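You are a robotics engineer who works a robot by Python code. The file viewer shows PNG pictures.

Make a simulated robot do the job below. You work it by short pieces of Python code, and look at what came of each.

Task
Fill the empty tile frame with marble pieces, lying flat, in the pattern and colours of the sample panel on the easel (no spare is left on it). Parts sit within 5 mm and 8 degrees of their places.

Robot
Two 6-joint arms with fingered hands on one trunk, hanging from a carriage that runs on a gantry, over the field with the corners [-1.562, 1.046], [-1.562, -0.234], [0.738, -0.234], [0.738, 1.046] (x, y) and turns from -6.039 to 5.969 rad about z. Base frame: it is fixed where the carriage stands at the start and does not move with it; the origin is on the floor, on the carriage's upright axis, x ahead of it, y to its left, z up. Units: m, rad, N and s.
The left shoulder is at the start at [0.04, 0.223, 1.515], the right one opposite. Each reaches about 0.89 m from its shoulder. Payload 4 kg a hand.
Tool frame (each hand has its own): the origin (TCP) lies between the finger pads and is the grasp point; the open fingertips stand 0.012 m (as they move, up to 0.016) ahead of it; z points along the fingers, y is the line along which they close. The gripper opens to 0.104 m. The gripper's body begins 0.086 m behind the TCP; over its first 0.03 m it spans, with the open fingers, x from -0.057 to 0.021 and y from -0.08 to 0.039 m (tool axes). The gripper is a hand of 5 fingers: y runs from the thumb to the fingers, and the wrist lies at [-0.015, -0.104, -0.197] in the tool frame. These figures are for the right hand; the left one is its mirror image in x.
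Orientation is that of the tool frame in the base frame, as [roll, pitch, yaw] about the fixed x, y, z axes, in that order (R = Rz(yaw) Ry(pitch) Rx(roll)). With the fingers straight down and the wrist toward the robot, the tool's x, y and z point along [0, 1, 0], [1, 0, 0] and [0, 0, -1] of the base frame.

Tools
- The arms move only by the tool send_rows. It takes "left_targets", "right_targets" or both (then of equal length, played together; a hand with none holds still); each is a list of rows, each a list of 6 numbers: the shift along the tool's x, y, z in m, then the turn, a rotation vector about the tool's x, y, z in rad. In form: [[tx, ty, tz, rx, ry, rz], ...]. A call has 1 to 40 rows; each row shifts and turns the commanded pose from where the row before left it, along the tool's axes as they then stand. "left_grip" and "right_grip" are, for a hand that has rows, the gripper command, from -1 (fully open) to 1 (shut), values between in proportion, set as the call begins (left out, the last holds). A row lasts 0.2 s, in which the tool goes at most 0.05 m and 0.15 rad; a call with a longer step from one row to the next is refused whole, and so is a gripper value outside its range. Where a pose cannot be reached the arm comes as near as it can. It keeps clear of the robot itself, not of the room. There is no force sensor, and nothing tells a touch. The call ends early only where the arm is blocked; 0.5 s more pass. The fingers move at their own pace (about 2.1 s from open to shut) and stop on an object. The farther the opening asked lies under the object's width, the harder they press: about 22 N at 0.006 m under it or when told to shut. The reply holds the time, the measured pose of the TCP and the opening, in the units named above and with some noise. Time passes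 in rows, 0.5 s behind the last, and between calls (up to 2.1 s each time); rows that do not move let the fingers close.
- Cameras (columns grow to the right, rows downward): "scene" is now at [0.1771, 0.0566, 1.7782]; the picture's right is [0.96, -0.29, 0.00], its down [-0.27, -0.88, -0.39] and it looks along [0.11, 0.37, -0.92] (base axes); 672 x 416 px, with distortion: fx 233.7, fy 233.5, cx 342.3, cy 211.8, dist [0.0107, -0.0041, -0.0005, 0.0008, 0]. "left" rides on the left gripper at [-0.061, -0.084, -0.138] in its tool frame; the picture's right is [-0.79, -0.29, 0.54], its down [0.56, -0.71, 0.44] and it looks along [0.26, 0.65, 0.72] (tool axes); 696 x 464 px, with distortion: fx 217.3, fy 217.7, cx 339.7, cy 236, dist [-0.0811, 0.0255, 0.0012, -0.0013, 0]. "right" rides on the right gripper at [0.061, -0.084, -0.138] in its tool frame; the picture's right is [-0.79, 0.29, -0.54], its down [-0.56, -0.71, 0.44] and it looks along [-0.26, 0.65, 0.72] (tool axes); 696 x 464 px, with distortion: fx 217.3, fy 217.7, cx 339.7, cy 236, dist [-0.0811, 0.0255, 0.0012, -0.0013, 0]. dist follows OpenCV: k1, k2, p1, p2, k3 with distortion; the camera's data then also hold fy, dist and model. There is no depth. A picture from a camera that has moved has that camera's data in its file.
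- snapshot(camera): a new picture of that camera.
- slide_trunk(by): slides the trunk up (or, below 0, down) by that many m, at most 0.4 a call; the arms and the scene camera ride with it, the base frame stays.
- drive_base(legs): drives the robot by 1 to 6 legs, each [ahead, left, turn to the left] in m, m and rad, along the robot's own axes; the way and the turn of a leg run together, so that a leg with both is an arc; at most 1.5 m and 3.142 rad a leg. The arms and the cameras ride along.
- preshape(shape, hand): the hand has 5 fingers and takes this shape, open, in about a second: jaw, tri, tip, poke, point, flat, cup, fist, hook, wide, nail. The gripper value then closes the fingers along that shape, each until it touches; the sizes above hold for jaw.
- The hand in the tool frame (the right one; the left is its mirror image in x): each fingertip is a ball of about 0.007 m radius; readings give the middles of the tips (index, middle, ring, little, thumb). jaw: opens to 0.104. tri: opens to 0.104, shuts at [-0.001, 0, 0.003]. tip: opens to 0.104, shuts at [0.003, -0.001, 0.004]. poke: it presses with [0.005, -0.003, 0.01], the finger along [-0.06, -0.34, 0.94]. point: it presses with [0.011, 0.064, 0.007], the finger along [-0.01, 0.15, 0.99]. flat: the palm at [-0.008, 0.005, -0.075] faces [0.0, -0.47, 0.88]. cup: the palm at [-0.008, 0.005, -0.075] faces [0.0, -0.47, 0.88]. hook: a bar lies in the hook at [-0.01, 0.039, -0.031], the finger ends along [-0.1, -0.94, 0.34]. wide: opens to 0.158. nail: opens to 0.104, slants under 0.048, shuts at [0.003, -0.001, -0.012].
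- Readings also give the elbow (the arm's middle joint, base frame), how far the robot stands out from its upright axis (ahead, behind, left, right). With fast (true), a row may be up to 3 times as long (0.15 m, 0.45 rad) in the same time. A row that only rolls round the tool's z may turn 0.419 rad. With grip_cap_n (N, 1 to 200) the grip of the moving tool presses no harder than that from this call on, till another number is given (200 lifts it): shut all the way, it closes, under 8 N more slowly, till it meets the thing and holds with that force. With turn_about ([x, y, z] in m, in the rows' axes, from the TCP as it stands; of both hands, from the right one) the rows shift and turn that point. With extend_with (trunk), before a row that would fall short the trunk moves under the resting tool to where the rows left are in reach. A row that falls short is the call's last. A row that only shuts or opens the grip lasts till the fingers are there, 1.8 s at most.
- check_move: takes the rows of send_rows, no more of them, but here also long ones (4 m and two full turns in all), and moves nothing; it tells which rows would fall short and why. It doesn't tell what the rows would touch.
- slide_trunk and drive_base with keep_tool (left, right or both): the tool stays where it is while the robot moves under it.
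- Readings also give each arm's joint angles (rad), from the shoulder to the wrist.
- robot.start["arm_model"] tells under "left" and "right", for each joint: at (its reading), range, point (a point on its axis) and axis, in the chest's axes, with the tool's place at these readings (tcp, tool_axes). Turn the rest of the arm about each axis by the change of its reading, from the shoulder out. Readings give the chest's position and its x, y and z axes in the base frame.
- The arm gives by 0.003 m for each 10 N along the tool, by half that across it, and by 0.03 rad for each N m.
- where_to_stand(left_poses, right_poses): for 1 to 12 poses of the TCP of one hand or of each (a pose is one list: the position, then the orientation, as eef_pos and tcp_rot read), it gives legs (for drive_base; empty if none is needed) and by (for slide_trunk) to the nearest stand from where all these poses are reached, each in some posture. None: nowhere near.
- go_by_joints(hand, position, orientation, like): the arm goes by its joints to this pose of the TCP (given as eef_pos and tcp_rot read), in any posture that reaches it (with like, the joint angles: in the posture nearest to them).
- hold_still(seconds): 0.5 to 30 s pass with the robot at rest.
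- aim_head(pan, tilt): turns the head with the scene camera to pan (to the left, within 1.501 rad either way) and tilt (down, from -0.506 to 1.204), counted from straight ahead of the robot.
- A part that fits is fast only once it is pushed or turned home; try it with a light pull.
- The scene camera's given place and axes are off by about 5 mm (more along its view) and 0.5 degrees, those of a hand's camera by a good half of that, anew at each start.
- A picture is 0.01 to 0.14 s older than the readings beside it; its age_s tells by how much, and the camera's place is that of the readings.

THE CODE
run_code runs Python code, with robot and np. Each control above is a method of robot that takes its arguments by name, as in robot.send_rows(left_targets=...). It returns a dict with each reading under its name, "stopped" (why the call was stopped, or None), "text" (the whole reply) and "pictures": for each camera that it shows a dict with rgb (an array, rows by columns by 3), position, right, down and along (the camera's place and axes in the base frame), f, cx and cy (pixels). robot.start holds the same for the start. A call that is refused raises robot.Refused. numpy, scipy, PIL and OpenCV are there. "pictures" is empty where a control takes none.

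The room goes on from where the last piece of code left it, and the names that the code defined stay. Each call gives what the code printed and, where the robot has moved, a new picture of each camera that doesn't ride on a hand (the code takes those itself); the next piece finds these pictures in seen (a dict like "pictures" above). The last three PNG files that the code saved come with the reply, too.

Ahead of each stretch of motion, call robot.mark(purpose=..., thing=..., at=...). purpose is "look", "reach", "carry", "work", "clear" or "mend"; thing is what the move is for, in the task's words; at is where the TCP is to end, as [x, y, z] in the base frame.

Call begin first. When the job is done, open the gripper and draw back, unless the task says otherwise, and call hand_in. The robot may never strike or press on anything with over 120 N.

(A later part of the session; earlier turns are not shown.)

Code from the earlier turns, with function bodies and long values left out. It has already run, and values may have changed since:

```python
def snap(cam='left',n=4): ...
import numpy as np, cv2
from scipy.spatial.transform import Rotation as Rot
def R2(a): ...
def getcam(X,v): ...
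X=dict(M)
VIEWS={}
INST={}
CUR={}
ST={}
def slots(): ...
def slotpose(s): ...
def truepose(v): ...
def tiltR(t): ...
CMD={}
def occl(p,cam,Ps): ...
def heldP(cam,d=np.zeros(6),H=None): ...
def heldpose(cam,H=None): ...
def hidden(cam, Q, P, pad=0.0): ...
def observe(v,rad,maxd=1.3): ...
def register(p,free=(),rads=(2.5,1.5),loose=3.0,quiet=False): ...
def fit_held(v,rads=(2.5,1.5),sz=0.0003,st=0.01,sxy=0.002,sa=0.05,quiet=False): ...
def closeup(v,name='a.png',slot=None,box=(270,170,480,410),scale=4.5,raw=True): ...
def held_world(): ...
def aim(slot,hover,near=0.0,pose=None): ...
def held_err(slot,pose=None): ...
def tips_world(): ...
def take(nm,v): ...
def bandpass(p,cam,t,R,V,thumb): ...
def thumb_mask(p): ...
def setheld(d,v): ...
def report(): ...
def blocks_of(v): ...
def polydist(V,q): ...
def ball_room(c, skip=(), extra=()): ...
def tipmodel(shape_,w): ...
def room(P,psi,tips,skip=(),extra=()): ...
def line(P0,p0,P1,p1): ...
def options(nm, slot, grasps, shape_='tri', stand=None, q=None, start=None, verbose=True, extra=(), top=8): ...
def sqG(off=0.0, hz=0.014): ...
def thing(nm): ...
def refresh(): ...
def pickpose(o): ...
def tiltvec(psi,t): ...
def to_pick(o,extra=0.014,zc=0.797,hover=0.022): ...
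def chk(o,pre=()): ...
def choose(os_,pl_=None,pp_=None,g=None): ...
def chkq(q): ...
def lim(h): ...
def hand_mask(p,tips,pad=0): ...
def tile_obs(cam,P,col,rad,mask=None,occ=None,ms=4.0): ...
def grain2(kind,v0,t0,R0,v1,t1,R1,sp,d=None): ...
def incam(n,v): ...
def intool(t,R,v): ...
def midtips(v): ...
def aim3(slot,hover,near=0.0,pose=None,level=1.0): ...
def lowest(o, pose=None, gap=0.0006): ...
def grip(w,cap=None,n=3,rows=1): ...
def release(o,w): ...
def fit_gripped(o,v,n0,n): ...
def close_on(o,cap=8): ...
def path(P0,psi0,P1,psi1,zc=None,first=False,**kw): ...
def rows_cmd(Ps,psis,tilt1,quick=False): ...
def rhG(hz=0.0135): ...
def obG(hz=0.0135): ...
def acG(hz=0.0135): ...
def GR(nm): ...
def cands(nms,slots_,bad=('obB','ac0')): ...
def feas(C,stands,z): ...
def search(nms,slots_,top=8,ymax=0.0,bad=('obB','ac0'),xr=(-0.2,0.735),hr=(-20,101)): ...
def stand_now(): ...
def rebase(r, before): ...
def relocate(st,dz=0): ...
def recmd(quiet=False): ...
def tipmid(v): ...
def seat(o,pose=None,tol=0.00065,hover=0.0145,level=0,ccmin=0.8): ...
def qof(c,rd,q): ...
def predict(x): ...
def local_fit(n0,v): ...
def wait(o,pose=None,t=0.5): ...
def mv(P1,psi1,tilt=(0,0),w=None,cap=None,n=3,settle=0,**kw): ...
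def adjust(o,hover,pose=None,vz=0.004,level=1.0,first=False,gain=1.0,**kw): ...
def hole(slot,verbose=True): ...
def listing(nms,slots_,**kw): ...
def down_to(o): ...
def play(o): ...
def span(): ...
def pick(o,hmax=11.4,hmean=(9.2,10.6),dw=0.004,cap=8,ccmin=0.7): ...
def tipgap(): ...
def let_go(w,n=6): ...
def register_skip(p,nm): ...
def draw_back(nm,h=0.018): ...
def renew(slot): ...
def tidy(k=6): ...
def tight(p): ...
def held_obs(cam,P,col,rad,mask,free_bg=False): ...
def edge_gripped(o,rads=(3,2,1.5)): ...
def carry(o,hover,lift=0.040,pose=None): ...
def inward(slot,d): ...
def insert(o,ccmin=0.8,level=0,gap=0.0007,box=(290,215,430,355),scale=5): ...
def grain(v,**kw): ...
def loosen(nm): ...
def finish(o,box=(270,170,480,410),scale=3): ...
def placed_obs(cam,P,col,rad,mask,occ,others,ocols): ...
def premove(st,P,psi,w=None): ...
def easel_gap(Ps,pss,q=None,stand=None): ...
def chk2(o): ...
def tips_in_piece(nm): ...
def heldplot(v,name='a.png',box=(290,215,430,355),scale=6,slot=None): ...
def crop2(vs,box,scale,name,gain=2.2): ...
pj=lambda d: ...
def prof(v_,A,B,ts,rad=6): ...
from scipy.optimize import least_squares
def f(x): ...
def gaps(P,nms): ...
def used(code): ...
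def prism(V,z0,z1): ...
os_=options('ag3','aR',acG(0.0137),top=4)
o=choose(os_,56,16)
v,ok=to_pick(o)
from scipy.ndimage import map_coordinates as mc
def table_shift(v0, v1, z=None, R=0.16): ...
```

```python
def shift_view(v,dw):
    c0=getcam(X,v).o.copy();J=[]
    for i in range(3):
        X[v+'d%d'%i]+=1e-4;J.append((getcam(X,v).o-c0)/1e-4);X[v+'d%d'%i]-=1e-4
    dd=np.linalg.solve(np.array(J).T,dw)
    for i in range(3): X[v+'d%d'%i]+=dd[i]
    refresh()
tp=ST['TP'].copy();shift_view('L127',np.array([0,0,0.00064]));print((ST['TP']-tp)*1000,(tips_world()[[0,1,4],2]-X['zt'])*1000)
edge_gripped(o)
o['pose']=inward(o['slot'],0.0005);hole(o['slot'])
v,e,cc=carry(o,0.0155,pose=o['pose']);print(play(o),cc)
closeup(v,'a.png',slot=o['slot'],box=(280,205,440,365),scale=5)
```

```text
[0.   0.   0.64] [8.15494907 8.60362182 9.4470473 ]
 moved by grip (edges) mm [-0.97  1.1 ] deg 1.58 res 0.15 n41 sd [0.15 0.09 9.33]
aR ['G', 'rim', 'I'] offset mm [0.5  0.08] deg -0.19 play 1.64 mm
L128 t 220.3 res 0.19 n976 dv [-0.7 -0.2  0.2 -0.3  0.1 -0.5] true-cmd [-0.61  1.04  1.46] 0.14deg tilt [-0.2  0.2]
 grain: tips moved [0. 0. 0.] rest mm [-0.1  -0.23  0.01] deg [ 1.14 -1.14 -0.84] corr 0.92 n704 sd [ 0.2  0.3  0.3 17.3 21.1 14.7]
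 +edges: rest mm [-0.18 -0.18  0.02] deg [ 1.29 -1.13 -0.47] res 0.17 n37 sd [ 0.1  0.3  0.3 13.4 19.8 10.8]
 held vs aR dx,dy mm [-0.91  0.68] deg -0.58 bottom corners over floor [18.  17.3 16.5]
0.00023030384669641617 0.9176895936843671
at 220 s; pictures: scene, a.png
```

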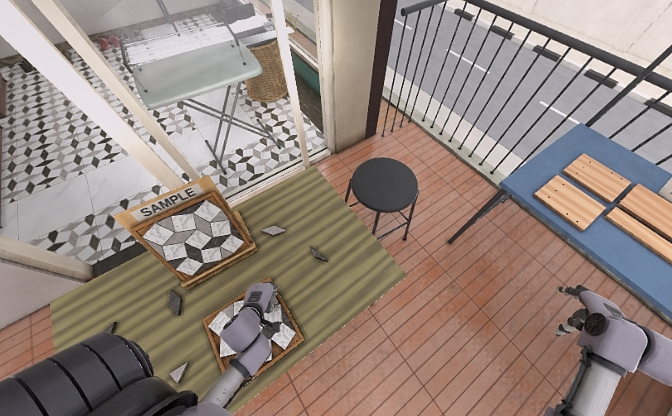

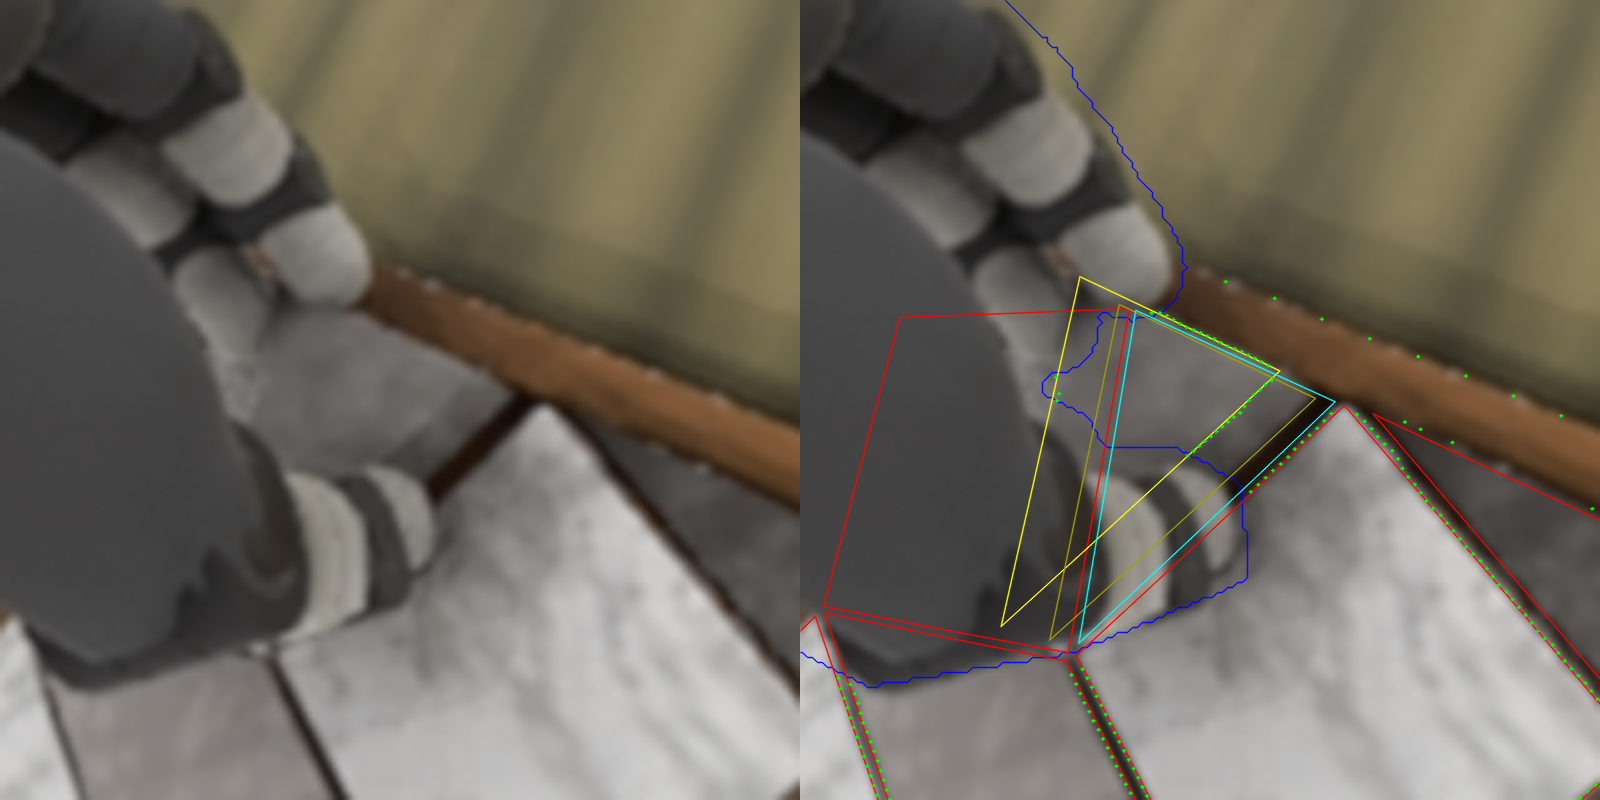

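```python
insert(o,gap=0.0002,box=(280,205,440,365))
```

```text
held vs aR dx,dy mm [-0.91  0.68] deg -0.58 bottom corners over floor [18.  17.3 16.5]
 play 0.23
L129 t 221.2 res 0.17 n960 dv [ 0.   0.1 -0.7 -0.7  1.4  0.7] true-cmd [0.14 0.96 0.3 ] 0.15deg tilt [-0.5 -0.4]
 grain: tips moved [0. 0. 0.] rest mm [ 0.31 -0.22  0.01] deg [ 1.11 -1.36 -0.74] corr 0.92 n702 sd [ 0.2  0.3  0.3 17.3 20.8 15.8]
 +edges: rest mm [ 0.28 -0.17  0.03] deg [ 0.64 -1.39 -0.94] res 0.18 n42 sd [ 0.1  0.2  0.3 11.8 18.7 11. ]
 held vs aR dx,dy mm [0.11 0.11] deg -0.55 bottom corners over floor [13.8 12.6 12.2]
 play 1.12
L130 t 222.1 res 0.18 n953 dv [ 0.6 -0.2 -0.9 -0.3  1.1  0.9] true-cmd [1.2  0.28 0.84] -0.23deg tilt [-0.2 -0.7]
 grain: tips moved [0. 0. 0.] rest mm [ 0.23 -0.22  0.01] deg [ 1.09 -1.27 -0.95] corr 0.93 n697 sd [ 0.1  0.3  0.3 16.2 20.5 14.3]
 +edges: rest mm [ 0.19 -0.15  0.05] deg [ 0.55 -1.47 -0.73] res 0.19 n42 sd [ 0.1  0.2  0.3 11.5 18.4 10.8]
 held vs aR dx,dy mm [ 1.17 -0.61] deg -0.34 bottom corners over floor [11.7 10.5 10.2]
 play 0.96 tip gap 0.47
at 222 s; pictures: scene, b.png
```

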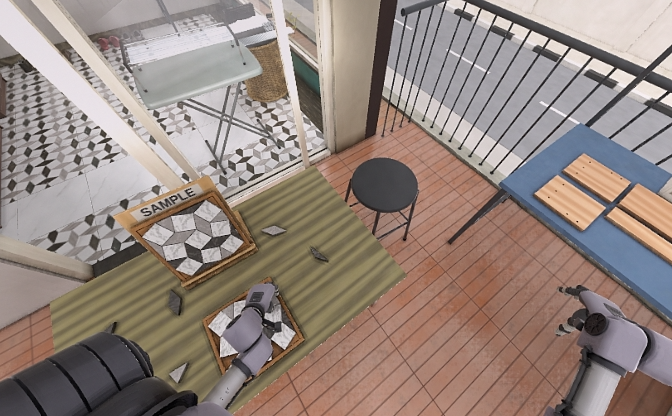

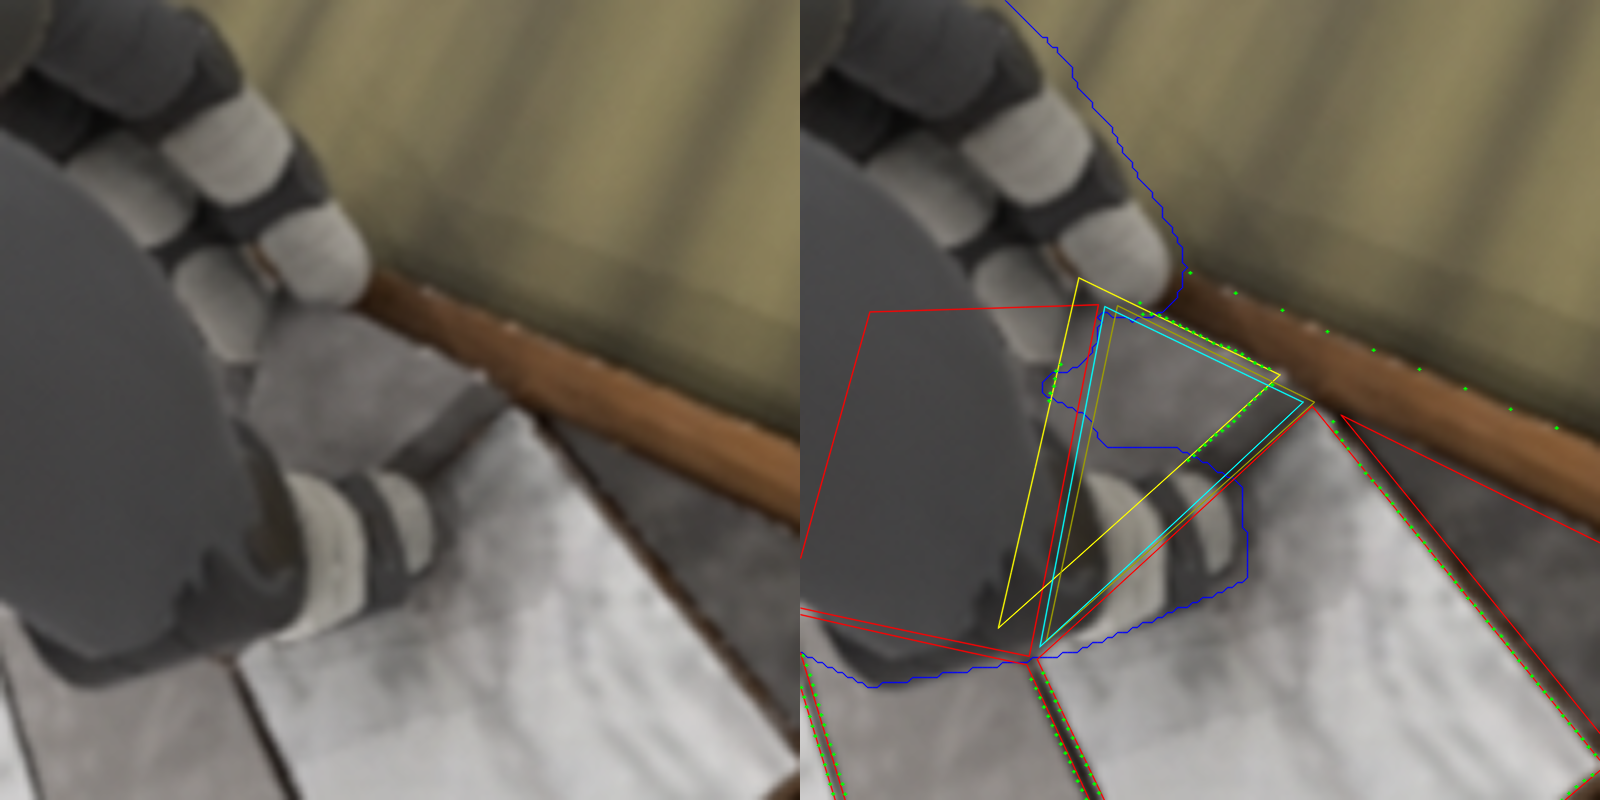

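```python
def tipgaps():
    t=np.array(ST['rd']['left_fingertips'])[[0,1,4]]
    return [np.round([ball_room(ST['TP']+ST['TR']@(tt+[0,np.sign(tt[1])*op,0]))[0]*1000 for tt in t],2) for op in (0,0.003)]
print(tipgaps());print(aim3(o['slot'],0.0102,0,o['pose'],1.0),CMD['P'],CMD['R'][:2,2],lowest(o,o['pose'],0.0002))
```

```text
[array([6.26, 0.47, 1.22]), array([6.31, 0.52, 1.17])]
(array([0.55604826, 0.3525903 , 0.77631903]), np.float64(0.9654629881988193), array([0.03743484, 0.02164595]), array([0.55725157, 0.35286917, 0.77715403]), array([[-0.81975645,  0.57149987,  0.03724601],
       [ 0.57241236,  0.81969711,  0.02099369],
       [-0.01853255,  0.03852979, -0.99908558]])) [0.55748472 0.3520064  0.77675253] [0.01005431 0.01492317] 0.010248173697961405
at 222 s; pictures: none, as the robot has not moved
```

```python
v,e,cc=adjust(o,0.0101,o['pose'],level=0.8,gain=0.7);print(play(o),tipgaps())
closeup(v,'b.png',slot=o['slot'],box=(280,205,440,365),scale=5)
```

```text
L131 t 222.8 res 0.18 n957 dv [ 0.8  0.7  0.4 -0.4  3.6  1.1] true-cmd [ 0.94 -0.24  0.9 ] -0.06deg tilt [-5.4 -3.2]
 grain: tips moved [0. 0. 0.] rest mm [ 0.13 -0.36  0.03] deg [ 1.16 -1.25 -0.85] corr 0.92 n701 sd [ 0.2  0.3  0.3 17.4 21.  14.6]
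 +edges: rest mm [ 0.05 -0.26  0.05] deg [ 1.02 -1.12 -0.46] res 0.17 n41 sd [ 0.1  0.2  0.3 11.8 18.8 10.6]
 held vs aR dx,dy mm [ 0.3 -0.7] deg 0.33 bottom corners over floor [10.3 10.4  9.9]
0.0007067953838330456 [array([6.08, 0.08, 0.45]), array([5.96, 0.17, 0.36])]
at 223 s; pictures: scene, b.png
```

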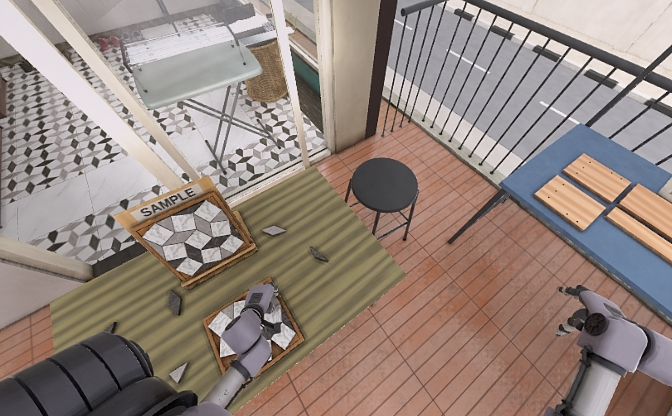

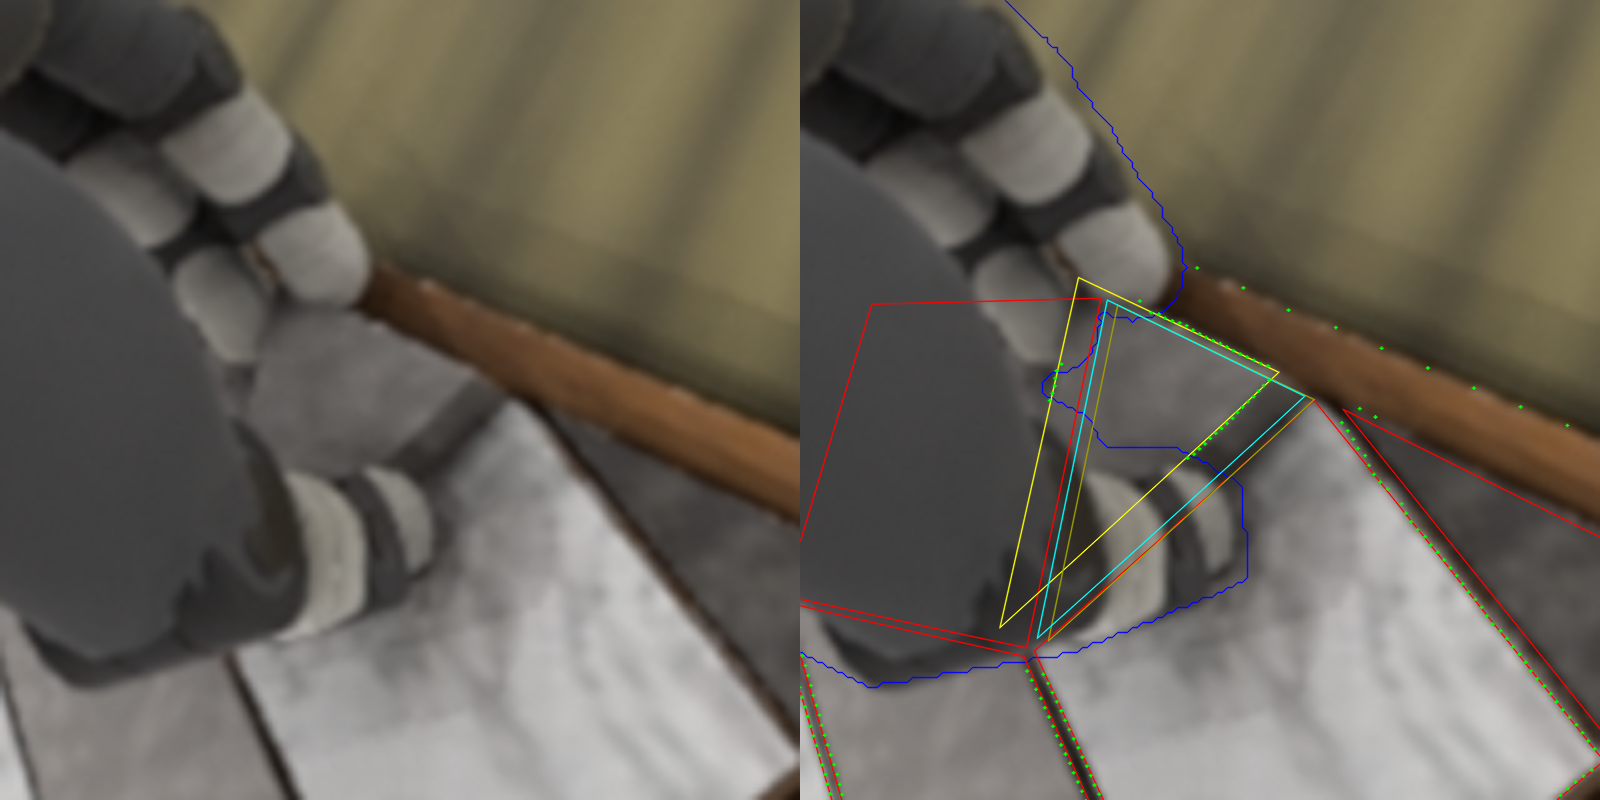

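```python
release(o,0.036);closeup(ST['v'],'b.png',slot=o['slot'],box=(280,205,440,365),scale=5)
```

```text
L132 t 224.2 res 0.19 n963 dv [0.1 0.9 0.4 0.1 1.  0.1] true-cmd [0.91 0.16 0.94] -0.13deg tilt [-2.9 -2.5]
 moved on release mm [0.57 1.32] deg 1.69 corr 0.67 n711
 free fit: height mm 0.65 (2.17) tilt deg [ 5.2 -1.1] [2.5 3.2] corr 0.68
at 224 s; pictures: scene, b.png
```

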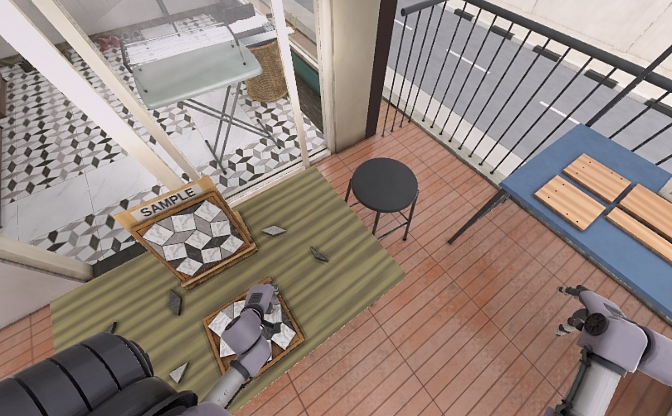

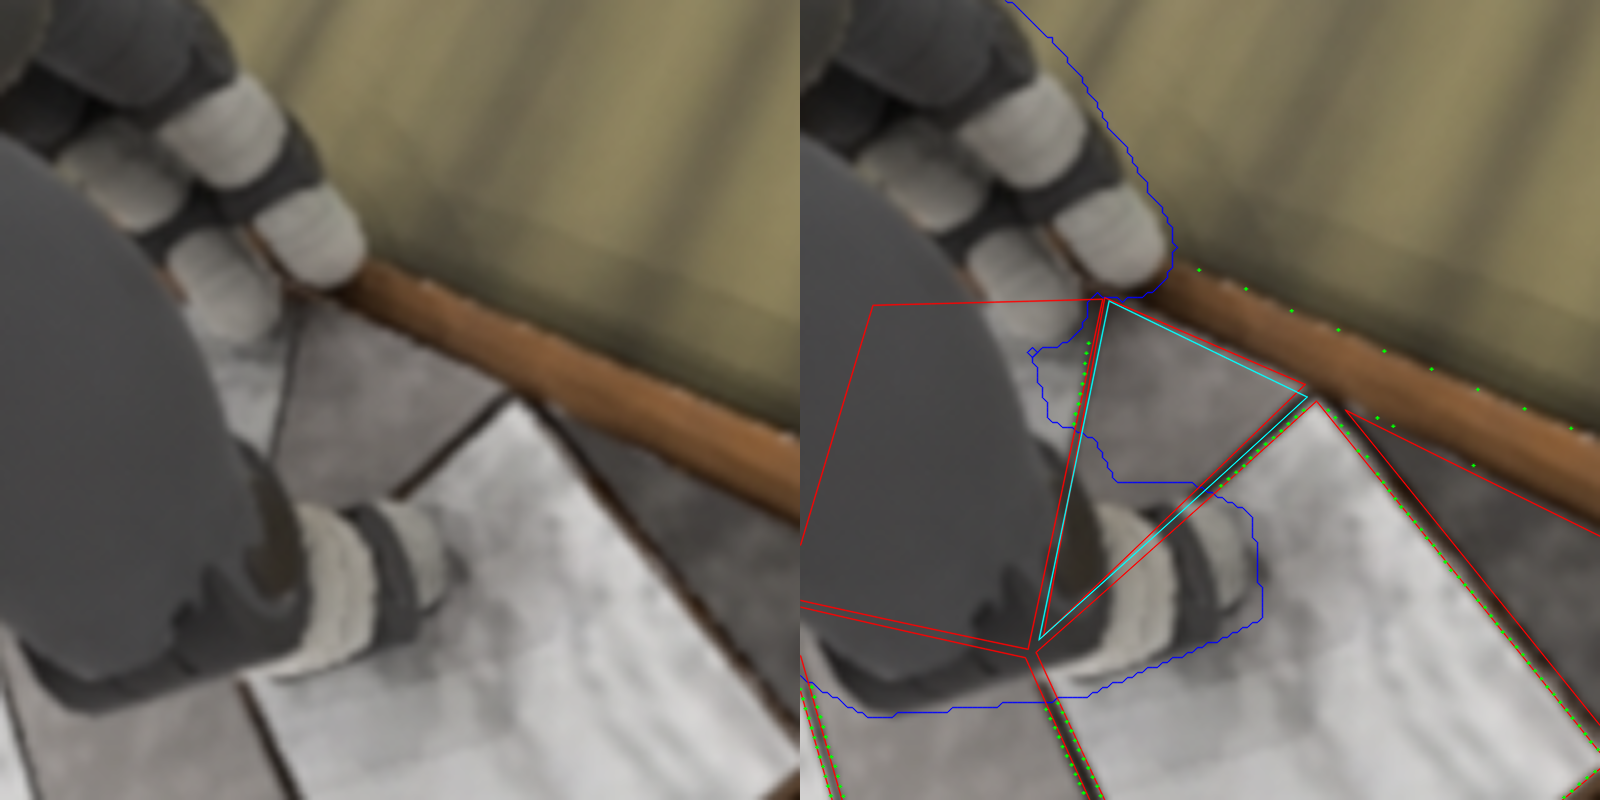

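```python
finish(o,box=(270,190,450,380),scale=4.4)
recmd()
os_=options('od2','oT',obG(0.0136),top=4)
```

```text
L133 t 225.3 res 0.20 n1029 dv [ 0.6  0.2  0.9 -0.2 -0.3  0. ] true-cmd [1.2 0.3 1.1] -0.11deg tilt [-2.4 -1.4]
 since release mm [1.27 0.1 ] deg -0.93 corr 0.48 n653
s11 A dx,dy mm [0.08 0.52] deg 0.15
s02 B dx,dy mm [-0.65  0.72] deg -0.17
s00 C dx,dy mm [ 0.34 -0.41] deg -0.36
s10 D dx,dy mm [-0.66 -0.24] deg -0.56
s21 G dx,dy mm [0.14 0.61] deg -0.05
s01 E dx,dy mm [-0.56  0.89] deg -0.44
s12 H dx,dy mm [0.07 0.49] deg 0.29
s20 F dx,dy mm [ 0.17 -0.51] deg -0.30
LR rd3 dx,dy mm [-1.75 -0.62] deg -1.66
aT ag2 dx,dy mm [-0.53 -0.5 ] deg -0.93
s22 I dx,dy mm [0.12 0.02] deg -0.03
oR od3 dx,dy mm [0.6  0.12] deg -1.53
UR rg3 dx,dy mm [0.13 0.75] deg -0.80
aR ag3 dx,dy mm [1.09 0.31] deg 0.75
 command frame shifted [ 0.1  0.   0.2 -0.4  0.4 -0.1]
0 od2 oT obB pick 15 place 90 travel 6.8 margin 0.15 sv 0.101 step 0.28 ['161.2', 'rim', '0'] ['-7.0', 'rg3', '8.0']
at 225 s; pictures: scene, a.png
```

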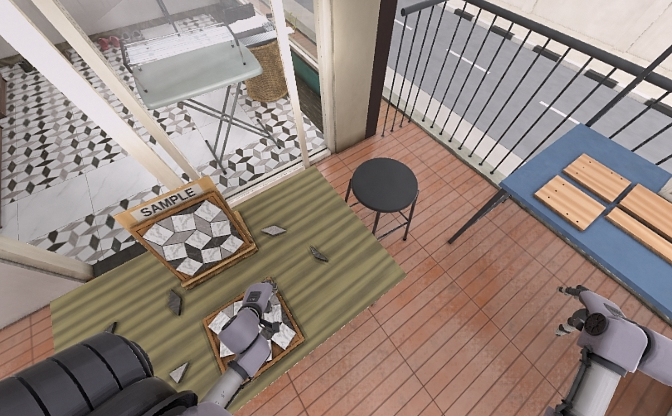

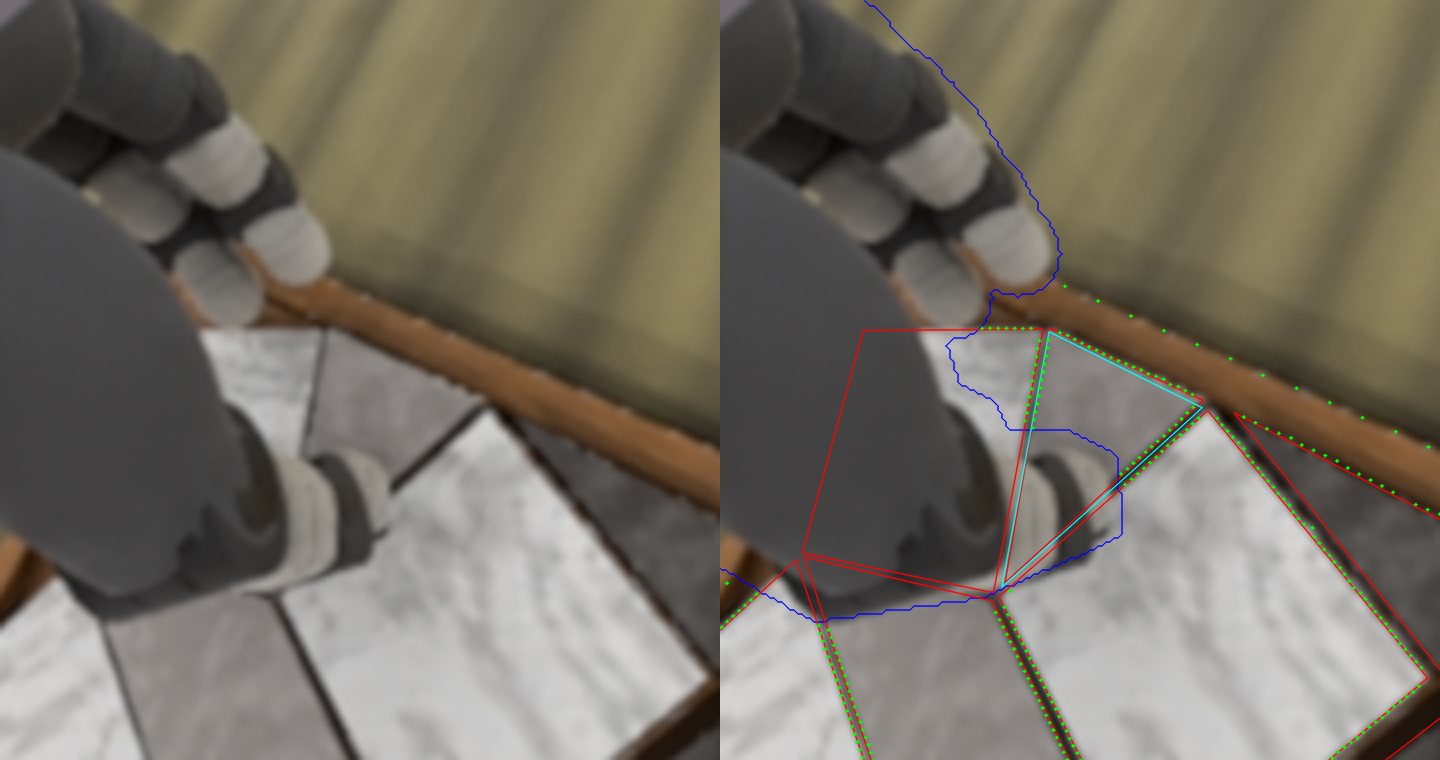

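```python
def zrefine(vs):
    xs=[table_shift(v0,vs[-1])[2] for v0 in vs[:-1]];dz=sum(xs)/len(vs);shift_view(vs[-1],np.array([0,0,dz]))
    h=(tips_world()[[0,1,4],2]-X['zt'])*1000;print(' tips over table',np.round(h,1));return h
def pick2(o,hmax=11.4,hmean=(9.3,10.8),cap=5,tol=0.0017):
    vs=[o['vh']];v,e=down_to(o);vs.append(v);h=zrefine(vs)
    if np.abs(e[:2]).max()>tol or h.max()>hmax or not hmean[0]<h.mean()<hmean[1]:
        v,e=down_to(o);vs.append(v);h=zrefine(vs)
    assert np.abs(e[:2]).max()<0.0025 and h.max()<hmax+0.2
    v=close_on(o,cap);vs.append(v);zrefine(vs);print(' span less nominal %.1f'%((span()-0.014-o['G'][3])*1000))
    edge_gripped(o);closeup(v,'a.png',box=(280,205,440,365),scale=5)
o=choose(os_,90,15)
assert chk2(o)
v,ok=to_pick(o);o['vh']=v;print(ok);tips_in_piece(o['nm'])
closeup(v,'a.png',box=(250,150,500,410),scale=3.3)
```

```text
easel gap (np.float64(0.073), 12)
12 every row is in reach
L134 t 227.3 res 0.12 n183 dv [ 0.3 -0.5 -0.1  0.2 -0.4 -0.4] true-cmd [-0.39 -0.79 -1.16] -0.19deg tilt [1.1 2.3]
 piece vs map mm [ 0.41 -0.52] deg -0.05 points 64 res 0.12
True
tips in piece frame mm (index, middle, thumb) [[-19.9, 8.6, 30.4], [-19.5, -9.4, 30.3], [29.8, 1.3, 30.3]]
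at 227 s; pictures: scene, a.png
```

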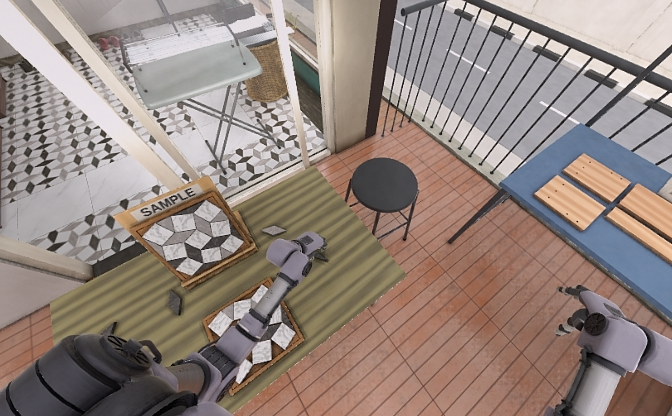

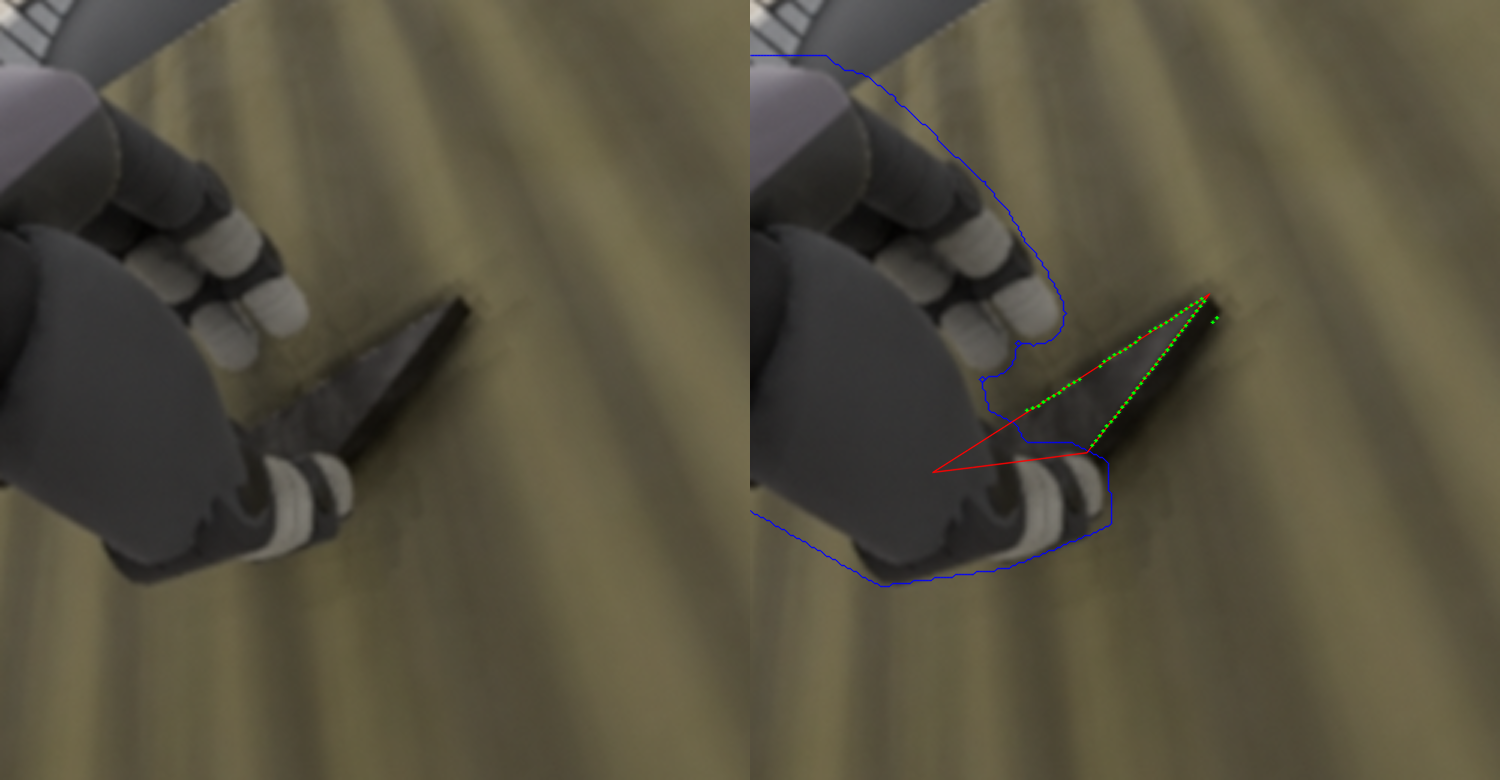

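```python
o['G']=o['G'][:4]+(0.0133,)
pick2(o,hmax=11.0,hmean=(8.5,10.6),cap=5)
n=o['n'];T_=tips_world()[[0,1,4]];print(np.round((T_[:,:2]-[X[n+'x'],X[n+'y']])@R2(X[n+'a'])*1000,1))
```

```text
L135 t 228.3 res 0.16 n171 dv [-0.5 -0.1  0.6  2.2  0.1 -0.3] true-cmd [-0.15  0.69 -0.6 ] -0.25deg tilt [1.4 2. ]
 at grasp: error in tool axes mm [ 0.99  0.64 -0.8 ] tips over base [10.4 10.2 10.2]
L134 L135 n 29372 corr mm/mrad [-0.11 -0.27  0.22  0.05  0.09  0.23] sd [0.09 0.05 0.07 0.78 0.88 0.44] rms 0.0041176164087872134 0.022096222
 tips over table [10.5 10.3 10.3]
L136 t 230.1 res 0.12 n121 dv [ 0.1 -0.5 -0.5 -0.6 -0.4  0.1] true-cmd [ 0.14 -1.04  0.7 ] -0.28deg tilt [2.1 1.5]
 w 0.0133 tips [[-0.0068, 0.0132, 0.0043], [0.0096, 0.0132, 0.0045], [-0.0006, -0.0196, 0.0023]] over base [11.4 11.2 12.7]
 moved by grip (grain) mm [-1.38 -1.24] deg 0.48 corr 0.77 n536 sd [ 0.25  0.19 23.97]
L134 L136 n 32239 corr mm/mrad [-0.08  1.58 -1.    1.73 -0.26  0.81] sd [0.09 0.05 0.07 0.78 0.88 0.45] rms 0.00419288967744939 0.022068396
L135 L136 n 31011 corr mm/mrad [-0.06  1.85 -1.05  1.36 -0.3   0.56] sd [0.1  0.05 0.07 0.86 0.9  0.46] rms 0.002424740669359952 0.020582486
 tips over table [10.7 10.5 12. ]
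 span less nominal -1.9
 moved by grip (edges) mm [-0.68 -2.58] deg 0.27 res 0.11 n59 sd [0.29 0.31 5.67]
[[-11.2   5.8]
 [-11.4 -10.6]
 [ 21.5  -0.6]]
at 230 s; pictures: scene, a.png
```

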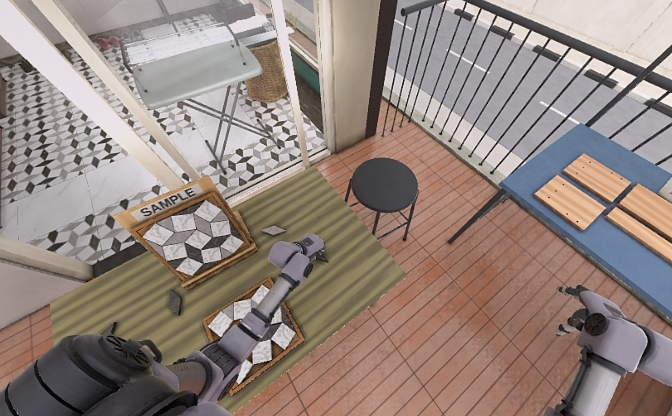

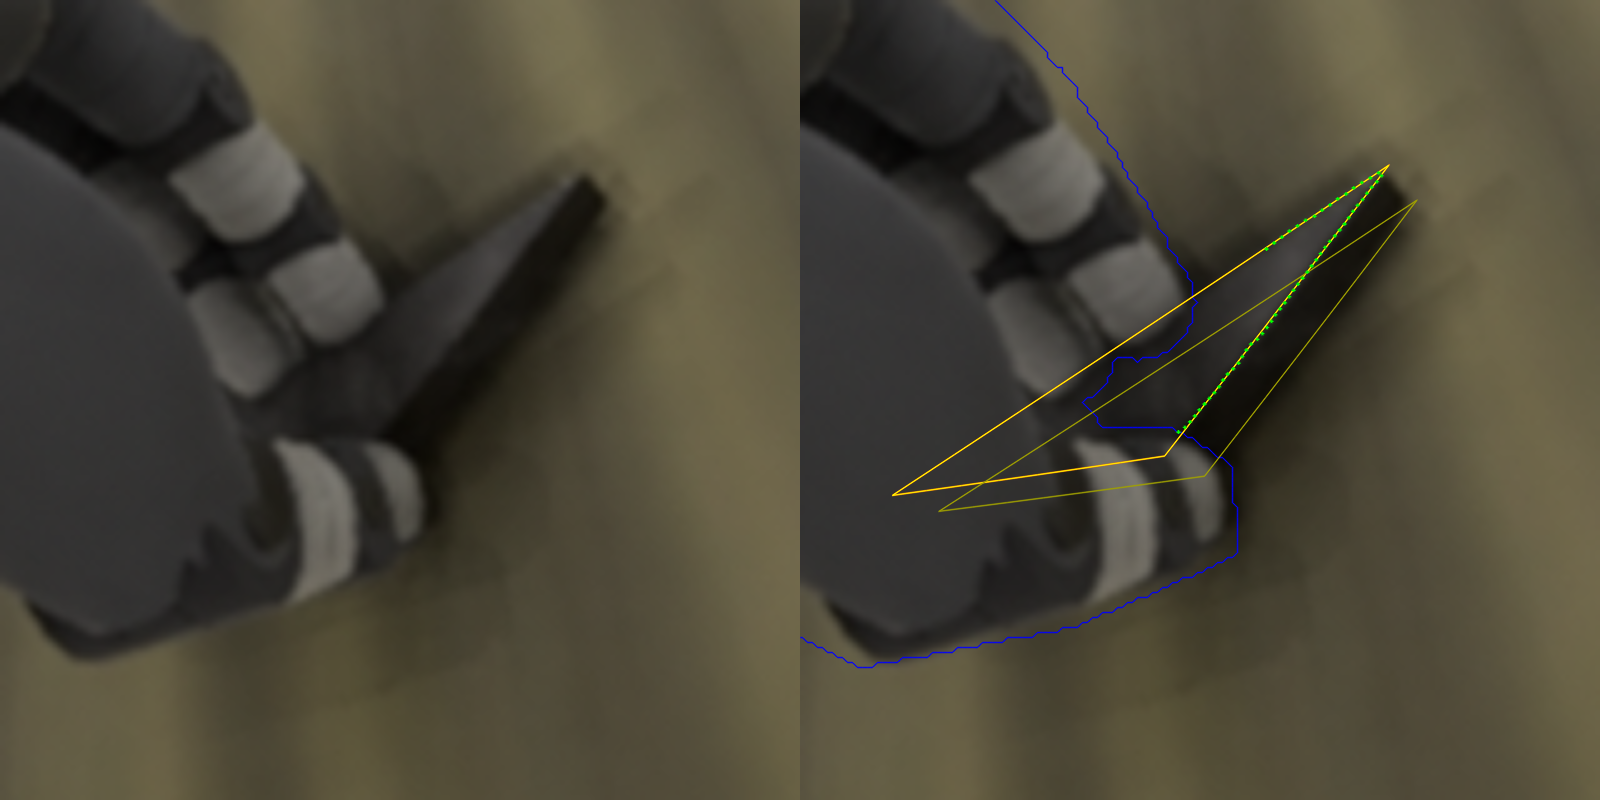

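```python
t=robot.check_move(left_targets=[[0,0,-0.001,0,0,0]]);print(t['text'][:600])
p1=snap('left',6);VIEWS['tmp']=p1;crop2(['L108','L136','tmp'],(320,230,410,330),6,'a.png');del VIEWS['tmp']
```

```text
every row is in reach
left fingertips at the last pose, as now bent (base frame): [[0.789, 0.405, 0.759], [0.785, 0.422, 0.759], [0.76, 0.433, 0.825], [0.754, 0.447, 0.83], [0.756, 0.404, 0.759]]
at 230 s; pictures: scene, a.png
```

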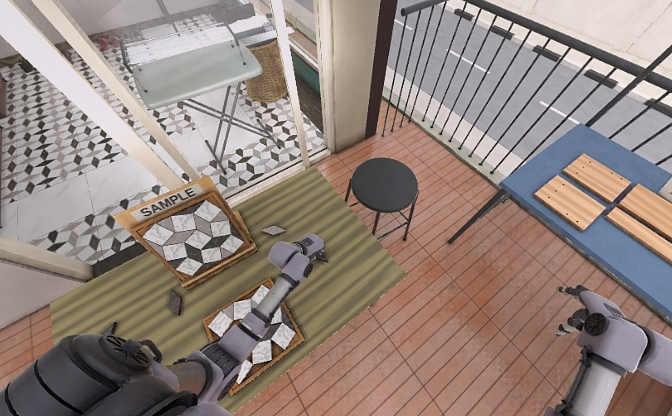

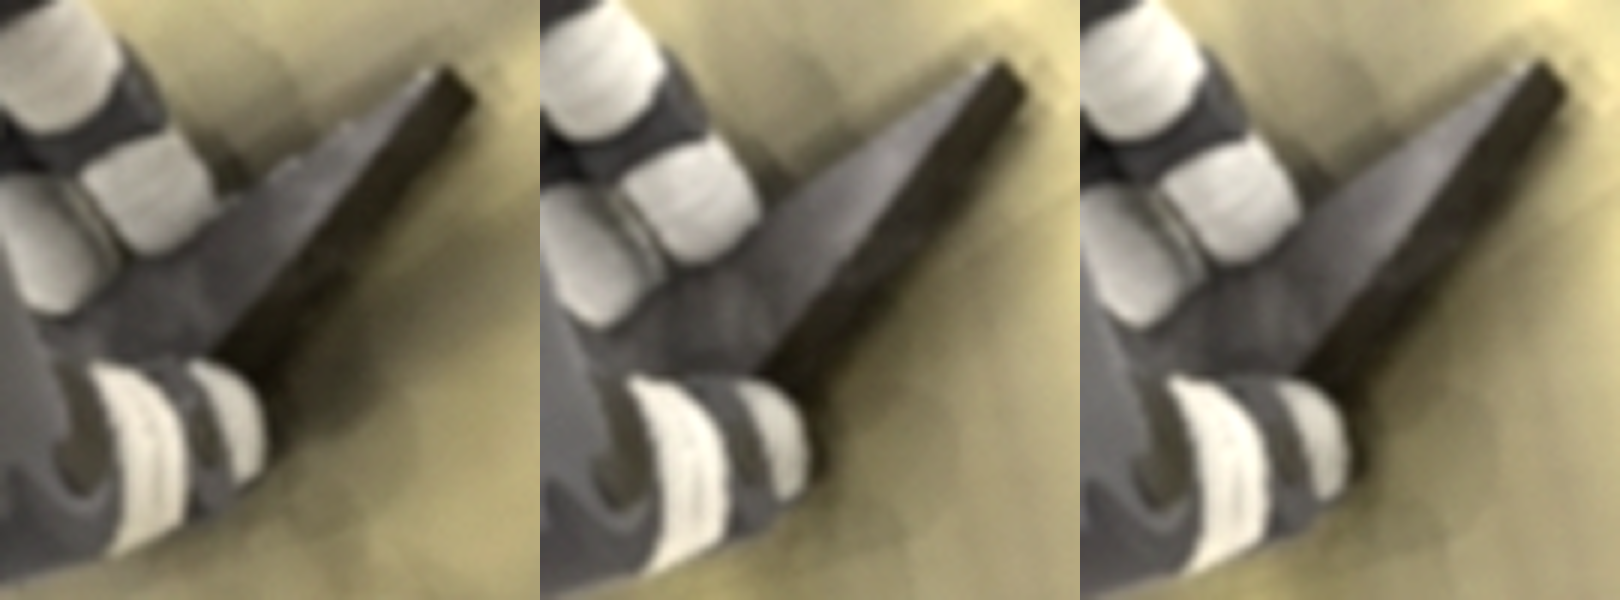

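```python
shift_view('L136',np.array([0,0.0017,-0.0009]));edge_gripped(o)
n=o['n'];T_=tips_world()[[0,1,4]];print(np.round((T_[:,:2]-[X[n+'x'],X[n+'y']])@R2(X[n+'a'])*1000,1),(T_[:,2]-X['zt'])*1000)
o['pose']=inward(o['slot'],0.0003);hole(o['slot'])
v,e,cc=carry(o,0.0155,pose=o['pose']);print(play(o),cc)
closeup(v,'a.png',slot=o['slot'],box=(280,205,440,365),scale=5)
```

```text
moved by grip (edges) mm [-1.21 -1.13] deg 0.20 res 0.10 n59 sd [0.29 0.31 5.65]
[[-11.8   5.7]
 [-11.9 -10.7]
 [ 21.   -0.7]] [ 9.78810039  9.60437935 11.1231436 ]
oT ['I', 'rim', 'H'] offset mm [0.74 0.47] deg 0.03 play 1.83 mm
L137 t 233.8 res 0.20 n1153 dv [-0.2  0.  -0.2  1.5  0.   0.5] true-cmd [0.35 1.19 1.19] -0.12deg tilt [-1.1  1.8]
 grain: tips moved [0. 0. 0.] rest mm [-0.16  0.09  0.03] deg [-0.4  -0.1   0.41] corr 0.95 n579 sd [ 0.2  0.2  0.3 17.7 22.3 13.8]
 +edges: rest mm [-0.17  0.07 -0.01] deg [-0.49 -0.81  0.41] res 0.54 n50 sd [ 0.2  0.2  0.3 17.3 21.2 12.6]
 held vs oT dx,dy mm [0.19 0.57] deg 0.58 bottom corners over floor [17.9 17.1 18. ]
0.0010988172036374708 0.9492138794549472
at 234 s; pictures: scene, a.png
```

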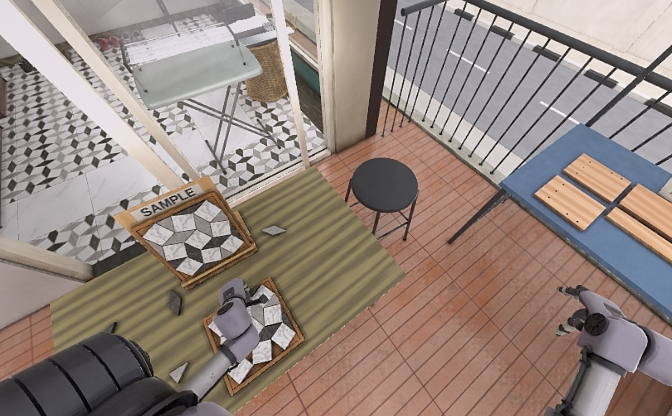

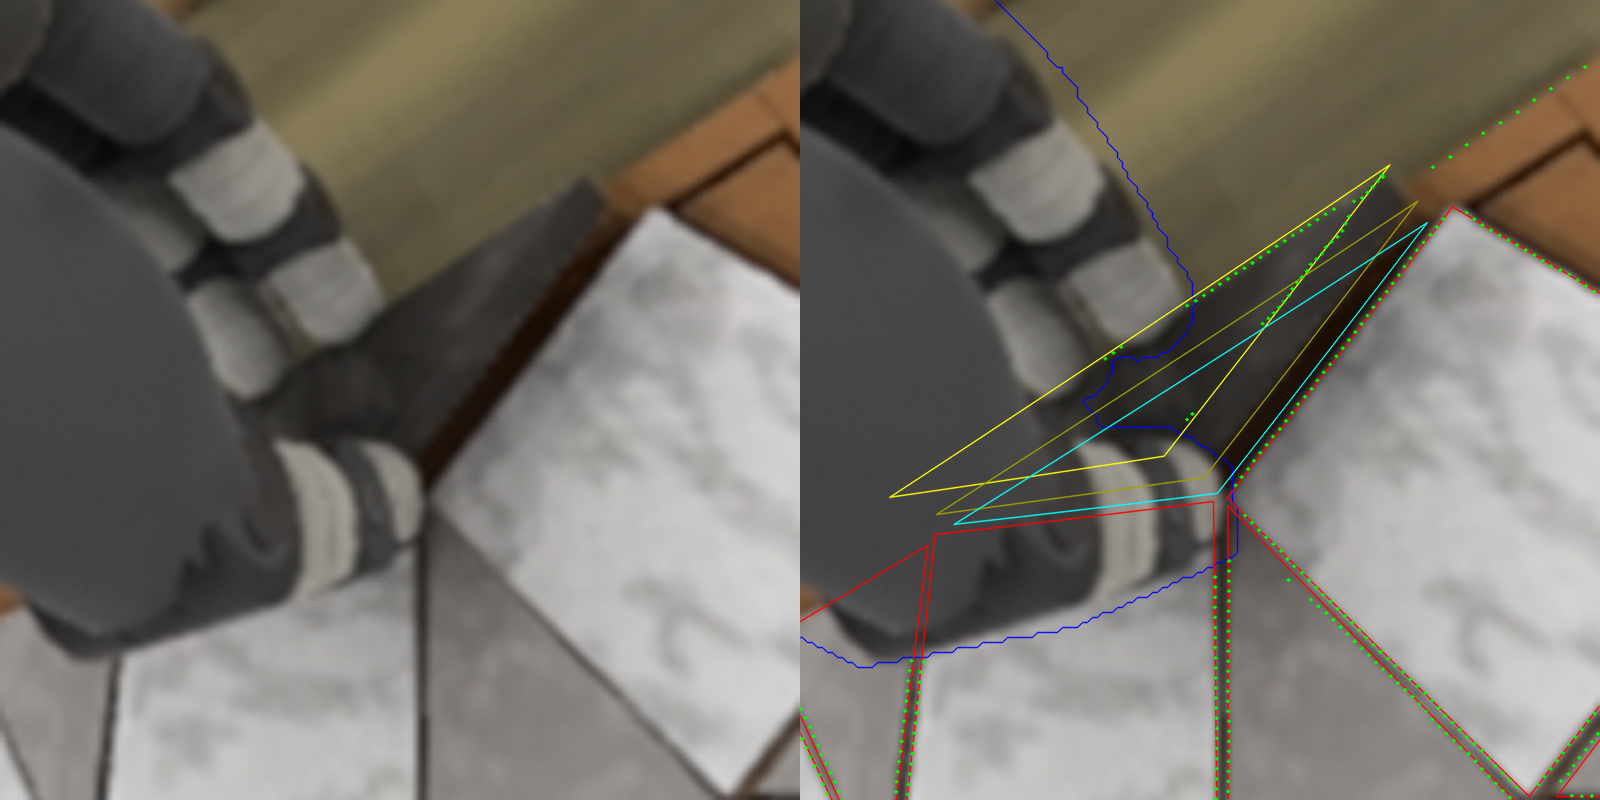

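```python
insert(o,gap=0.0005,box=(280,205,440,365));print(tipgaps())
```

```text
held vs oT dx,dy mm [0.19 0.57] deg 0.58 bottom corners over floor [17.9 17.1 18. ]
 play 1.10
L138 t 234.7 res 0.19 n1120 dv [-0.6  1.3 -0.1  1.3  1.1  0.3] true-cmd [1.46 0.68 0.14] -0.17deg tilt [-1.5  1.1]
 grain: tips moved [-0.1  0.   0.1] rest mm [-0.31  0.07  0.07] deg [-0.19 -0.19  0.93] corr 0.96 n573 sd [ 0.2  0.2  0.3 17.3 22.4 13.7]
 +edges: rest mm [-0.29  0.09  0.06] deg [-0.44 -0.55  0.67] res 0.66 n48 sd [ 0.2  0.2  0.3 17.1 21.4 12.7]
 held vs oT dx,dy mm [ 1.24 -0.26] deg 0.29 bottom corners over floor [13.1 12.5 13.3]
 play 0.94
L139 t 235.4 res 0.19 n1123 dv [ 0.3 -0.4  0.5  0.4  0.7  0.1] true-cmd [ 1.08 -0.05 -0.07] 0.10deg tilt [-1.4  1. ]
 grain: tips moved [-0.1  0.   0.1] rest mm [-0.3   0.06  0.06] deg [-0.08  0.07  1.01] corr 0.95 n571 sd [ 0.2  0.2  0.3 17.3 22.1 13.6]
 +edges: rest mm [-0.27  0.09  0.06] deg [-0.36 -0.24  0.74] res 0.60 n41 sd [ 0.2  0.2  0.3 17.1 21.2 12.6]
 held vs oT dx,dy mm [-0.2  -0.74] deg 0.39 bottom corners over floor [13.9 13.4 14.1]
 play 0.77
L140 t 236.1 res 0.20 n1123 dv [ 0.1  0.5 -0.9 -0.6  0.3  1.4] true-cmd [ 1.56  0.26 -0.31] -0.09deg tilt [-1.7  1.1]
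 grain: tips moved [-0.1  0.   0.1] rest mm [-0.33  0.11  0.07] deg [0.03 0.06 0.93] corr 0.95 n571 sd [ 0.2  0.2  0.3 17.2 22.3 13.4]
 +edges: rest mm [-0.31  0.13  0.06] deg [-0.22 -0.27  0.69] res 0.64 n42 sd [ 0.2  0.1  0.3 17.  21.2 12.6]
 held vs oT dx,dy mm [0.52 0.23] deg -0.19 bottom corners over floor [13.9 13.5 14. ]
L141 t 237.0 res 0.21 n1118 dv [-1.4 -0.1  0.9  0.9  0.3  0.4] true-cmd [ 0.75  0.   -0.31] -0.21deg tilt [-1.4  0.7]
 grain: tips moved [-0.1  0.   0.1] rest mm [-0.37  0.14  0.07] deg [-0.19  0.    0.57] corr 0.95 n570 sd [ 0.2  0.2  0.3 18.1 22.5 14.4]
 +edges: rest mm [-0.39  0.14  0.04] deg [-0.53 -0.21  0.18] res 0.25 n55 sd [ 0.2  0.2  0.3 17.5 20.3 13. ]
 held vs oT dx,dy mm [-0.69 -0.1 ] deg -0.68 bottom corners over floor [8.6 8.  9. ]
 play 1.19 tip gap 0.69
[array([5.44, 5.46, 0.74]), array([5.49, 5.52, 0.69])]
at 237 s; pictures: scene, b.png
```

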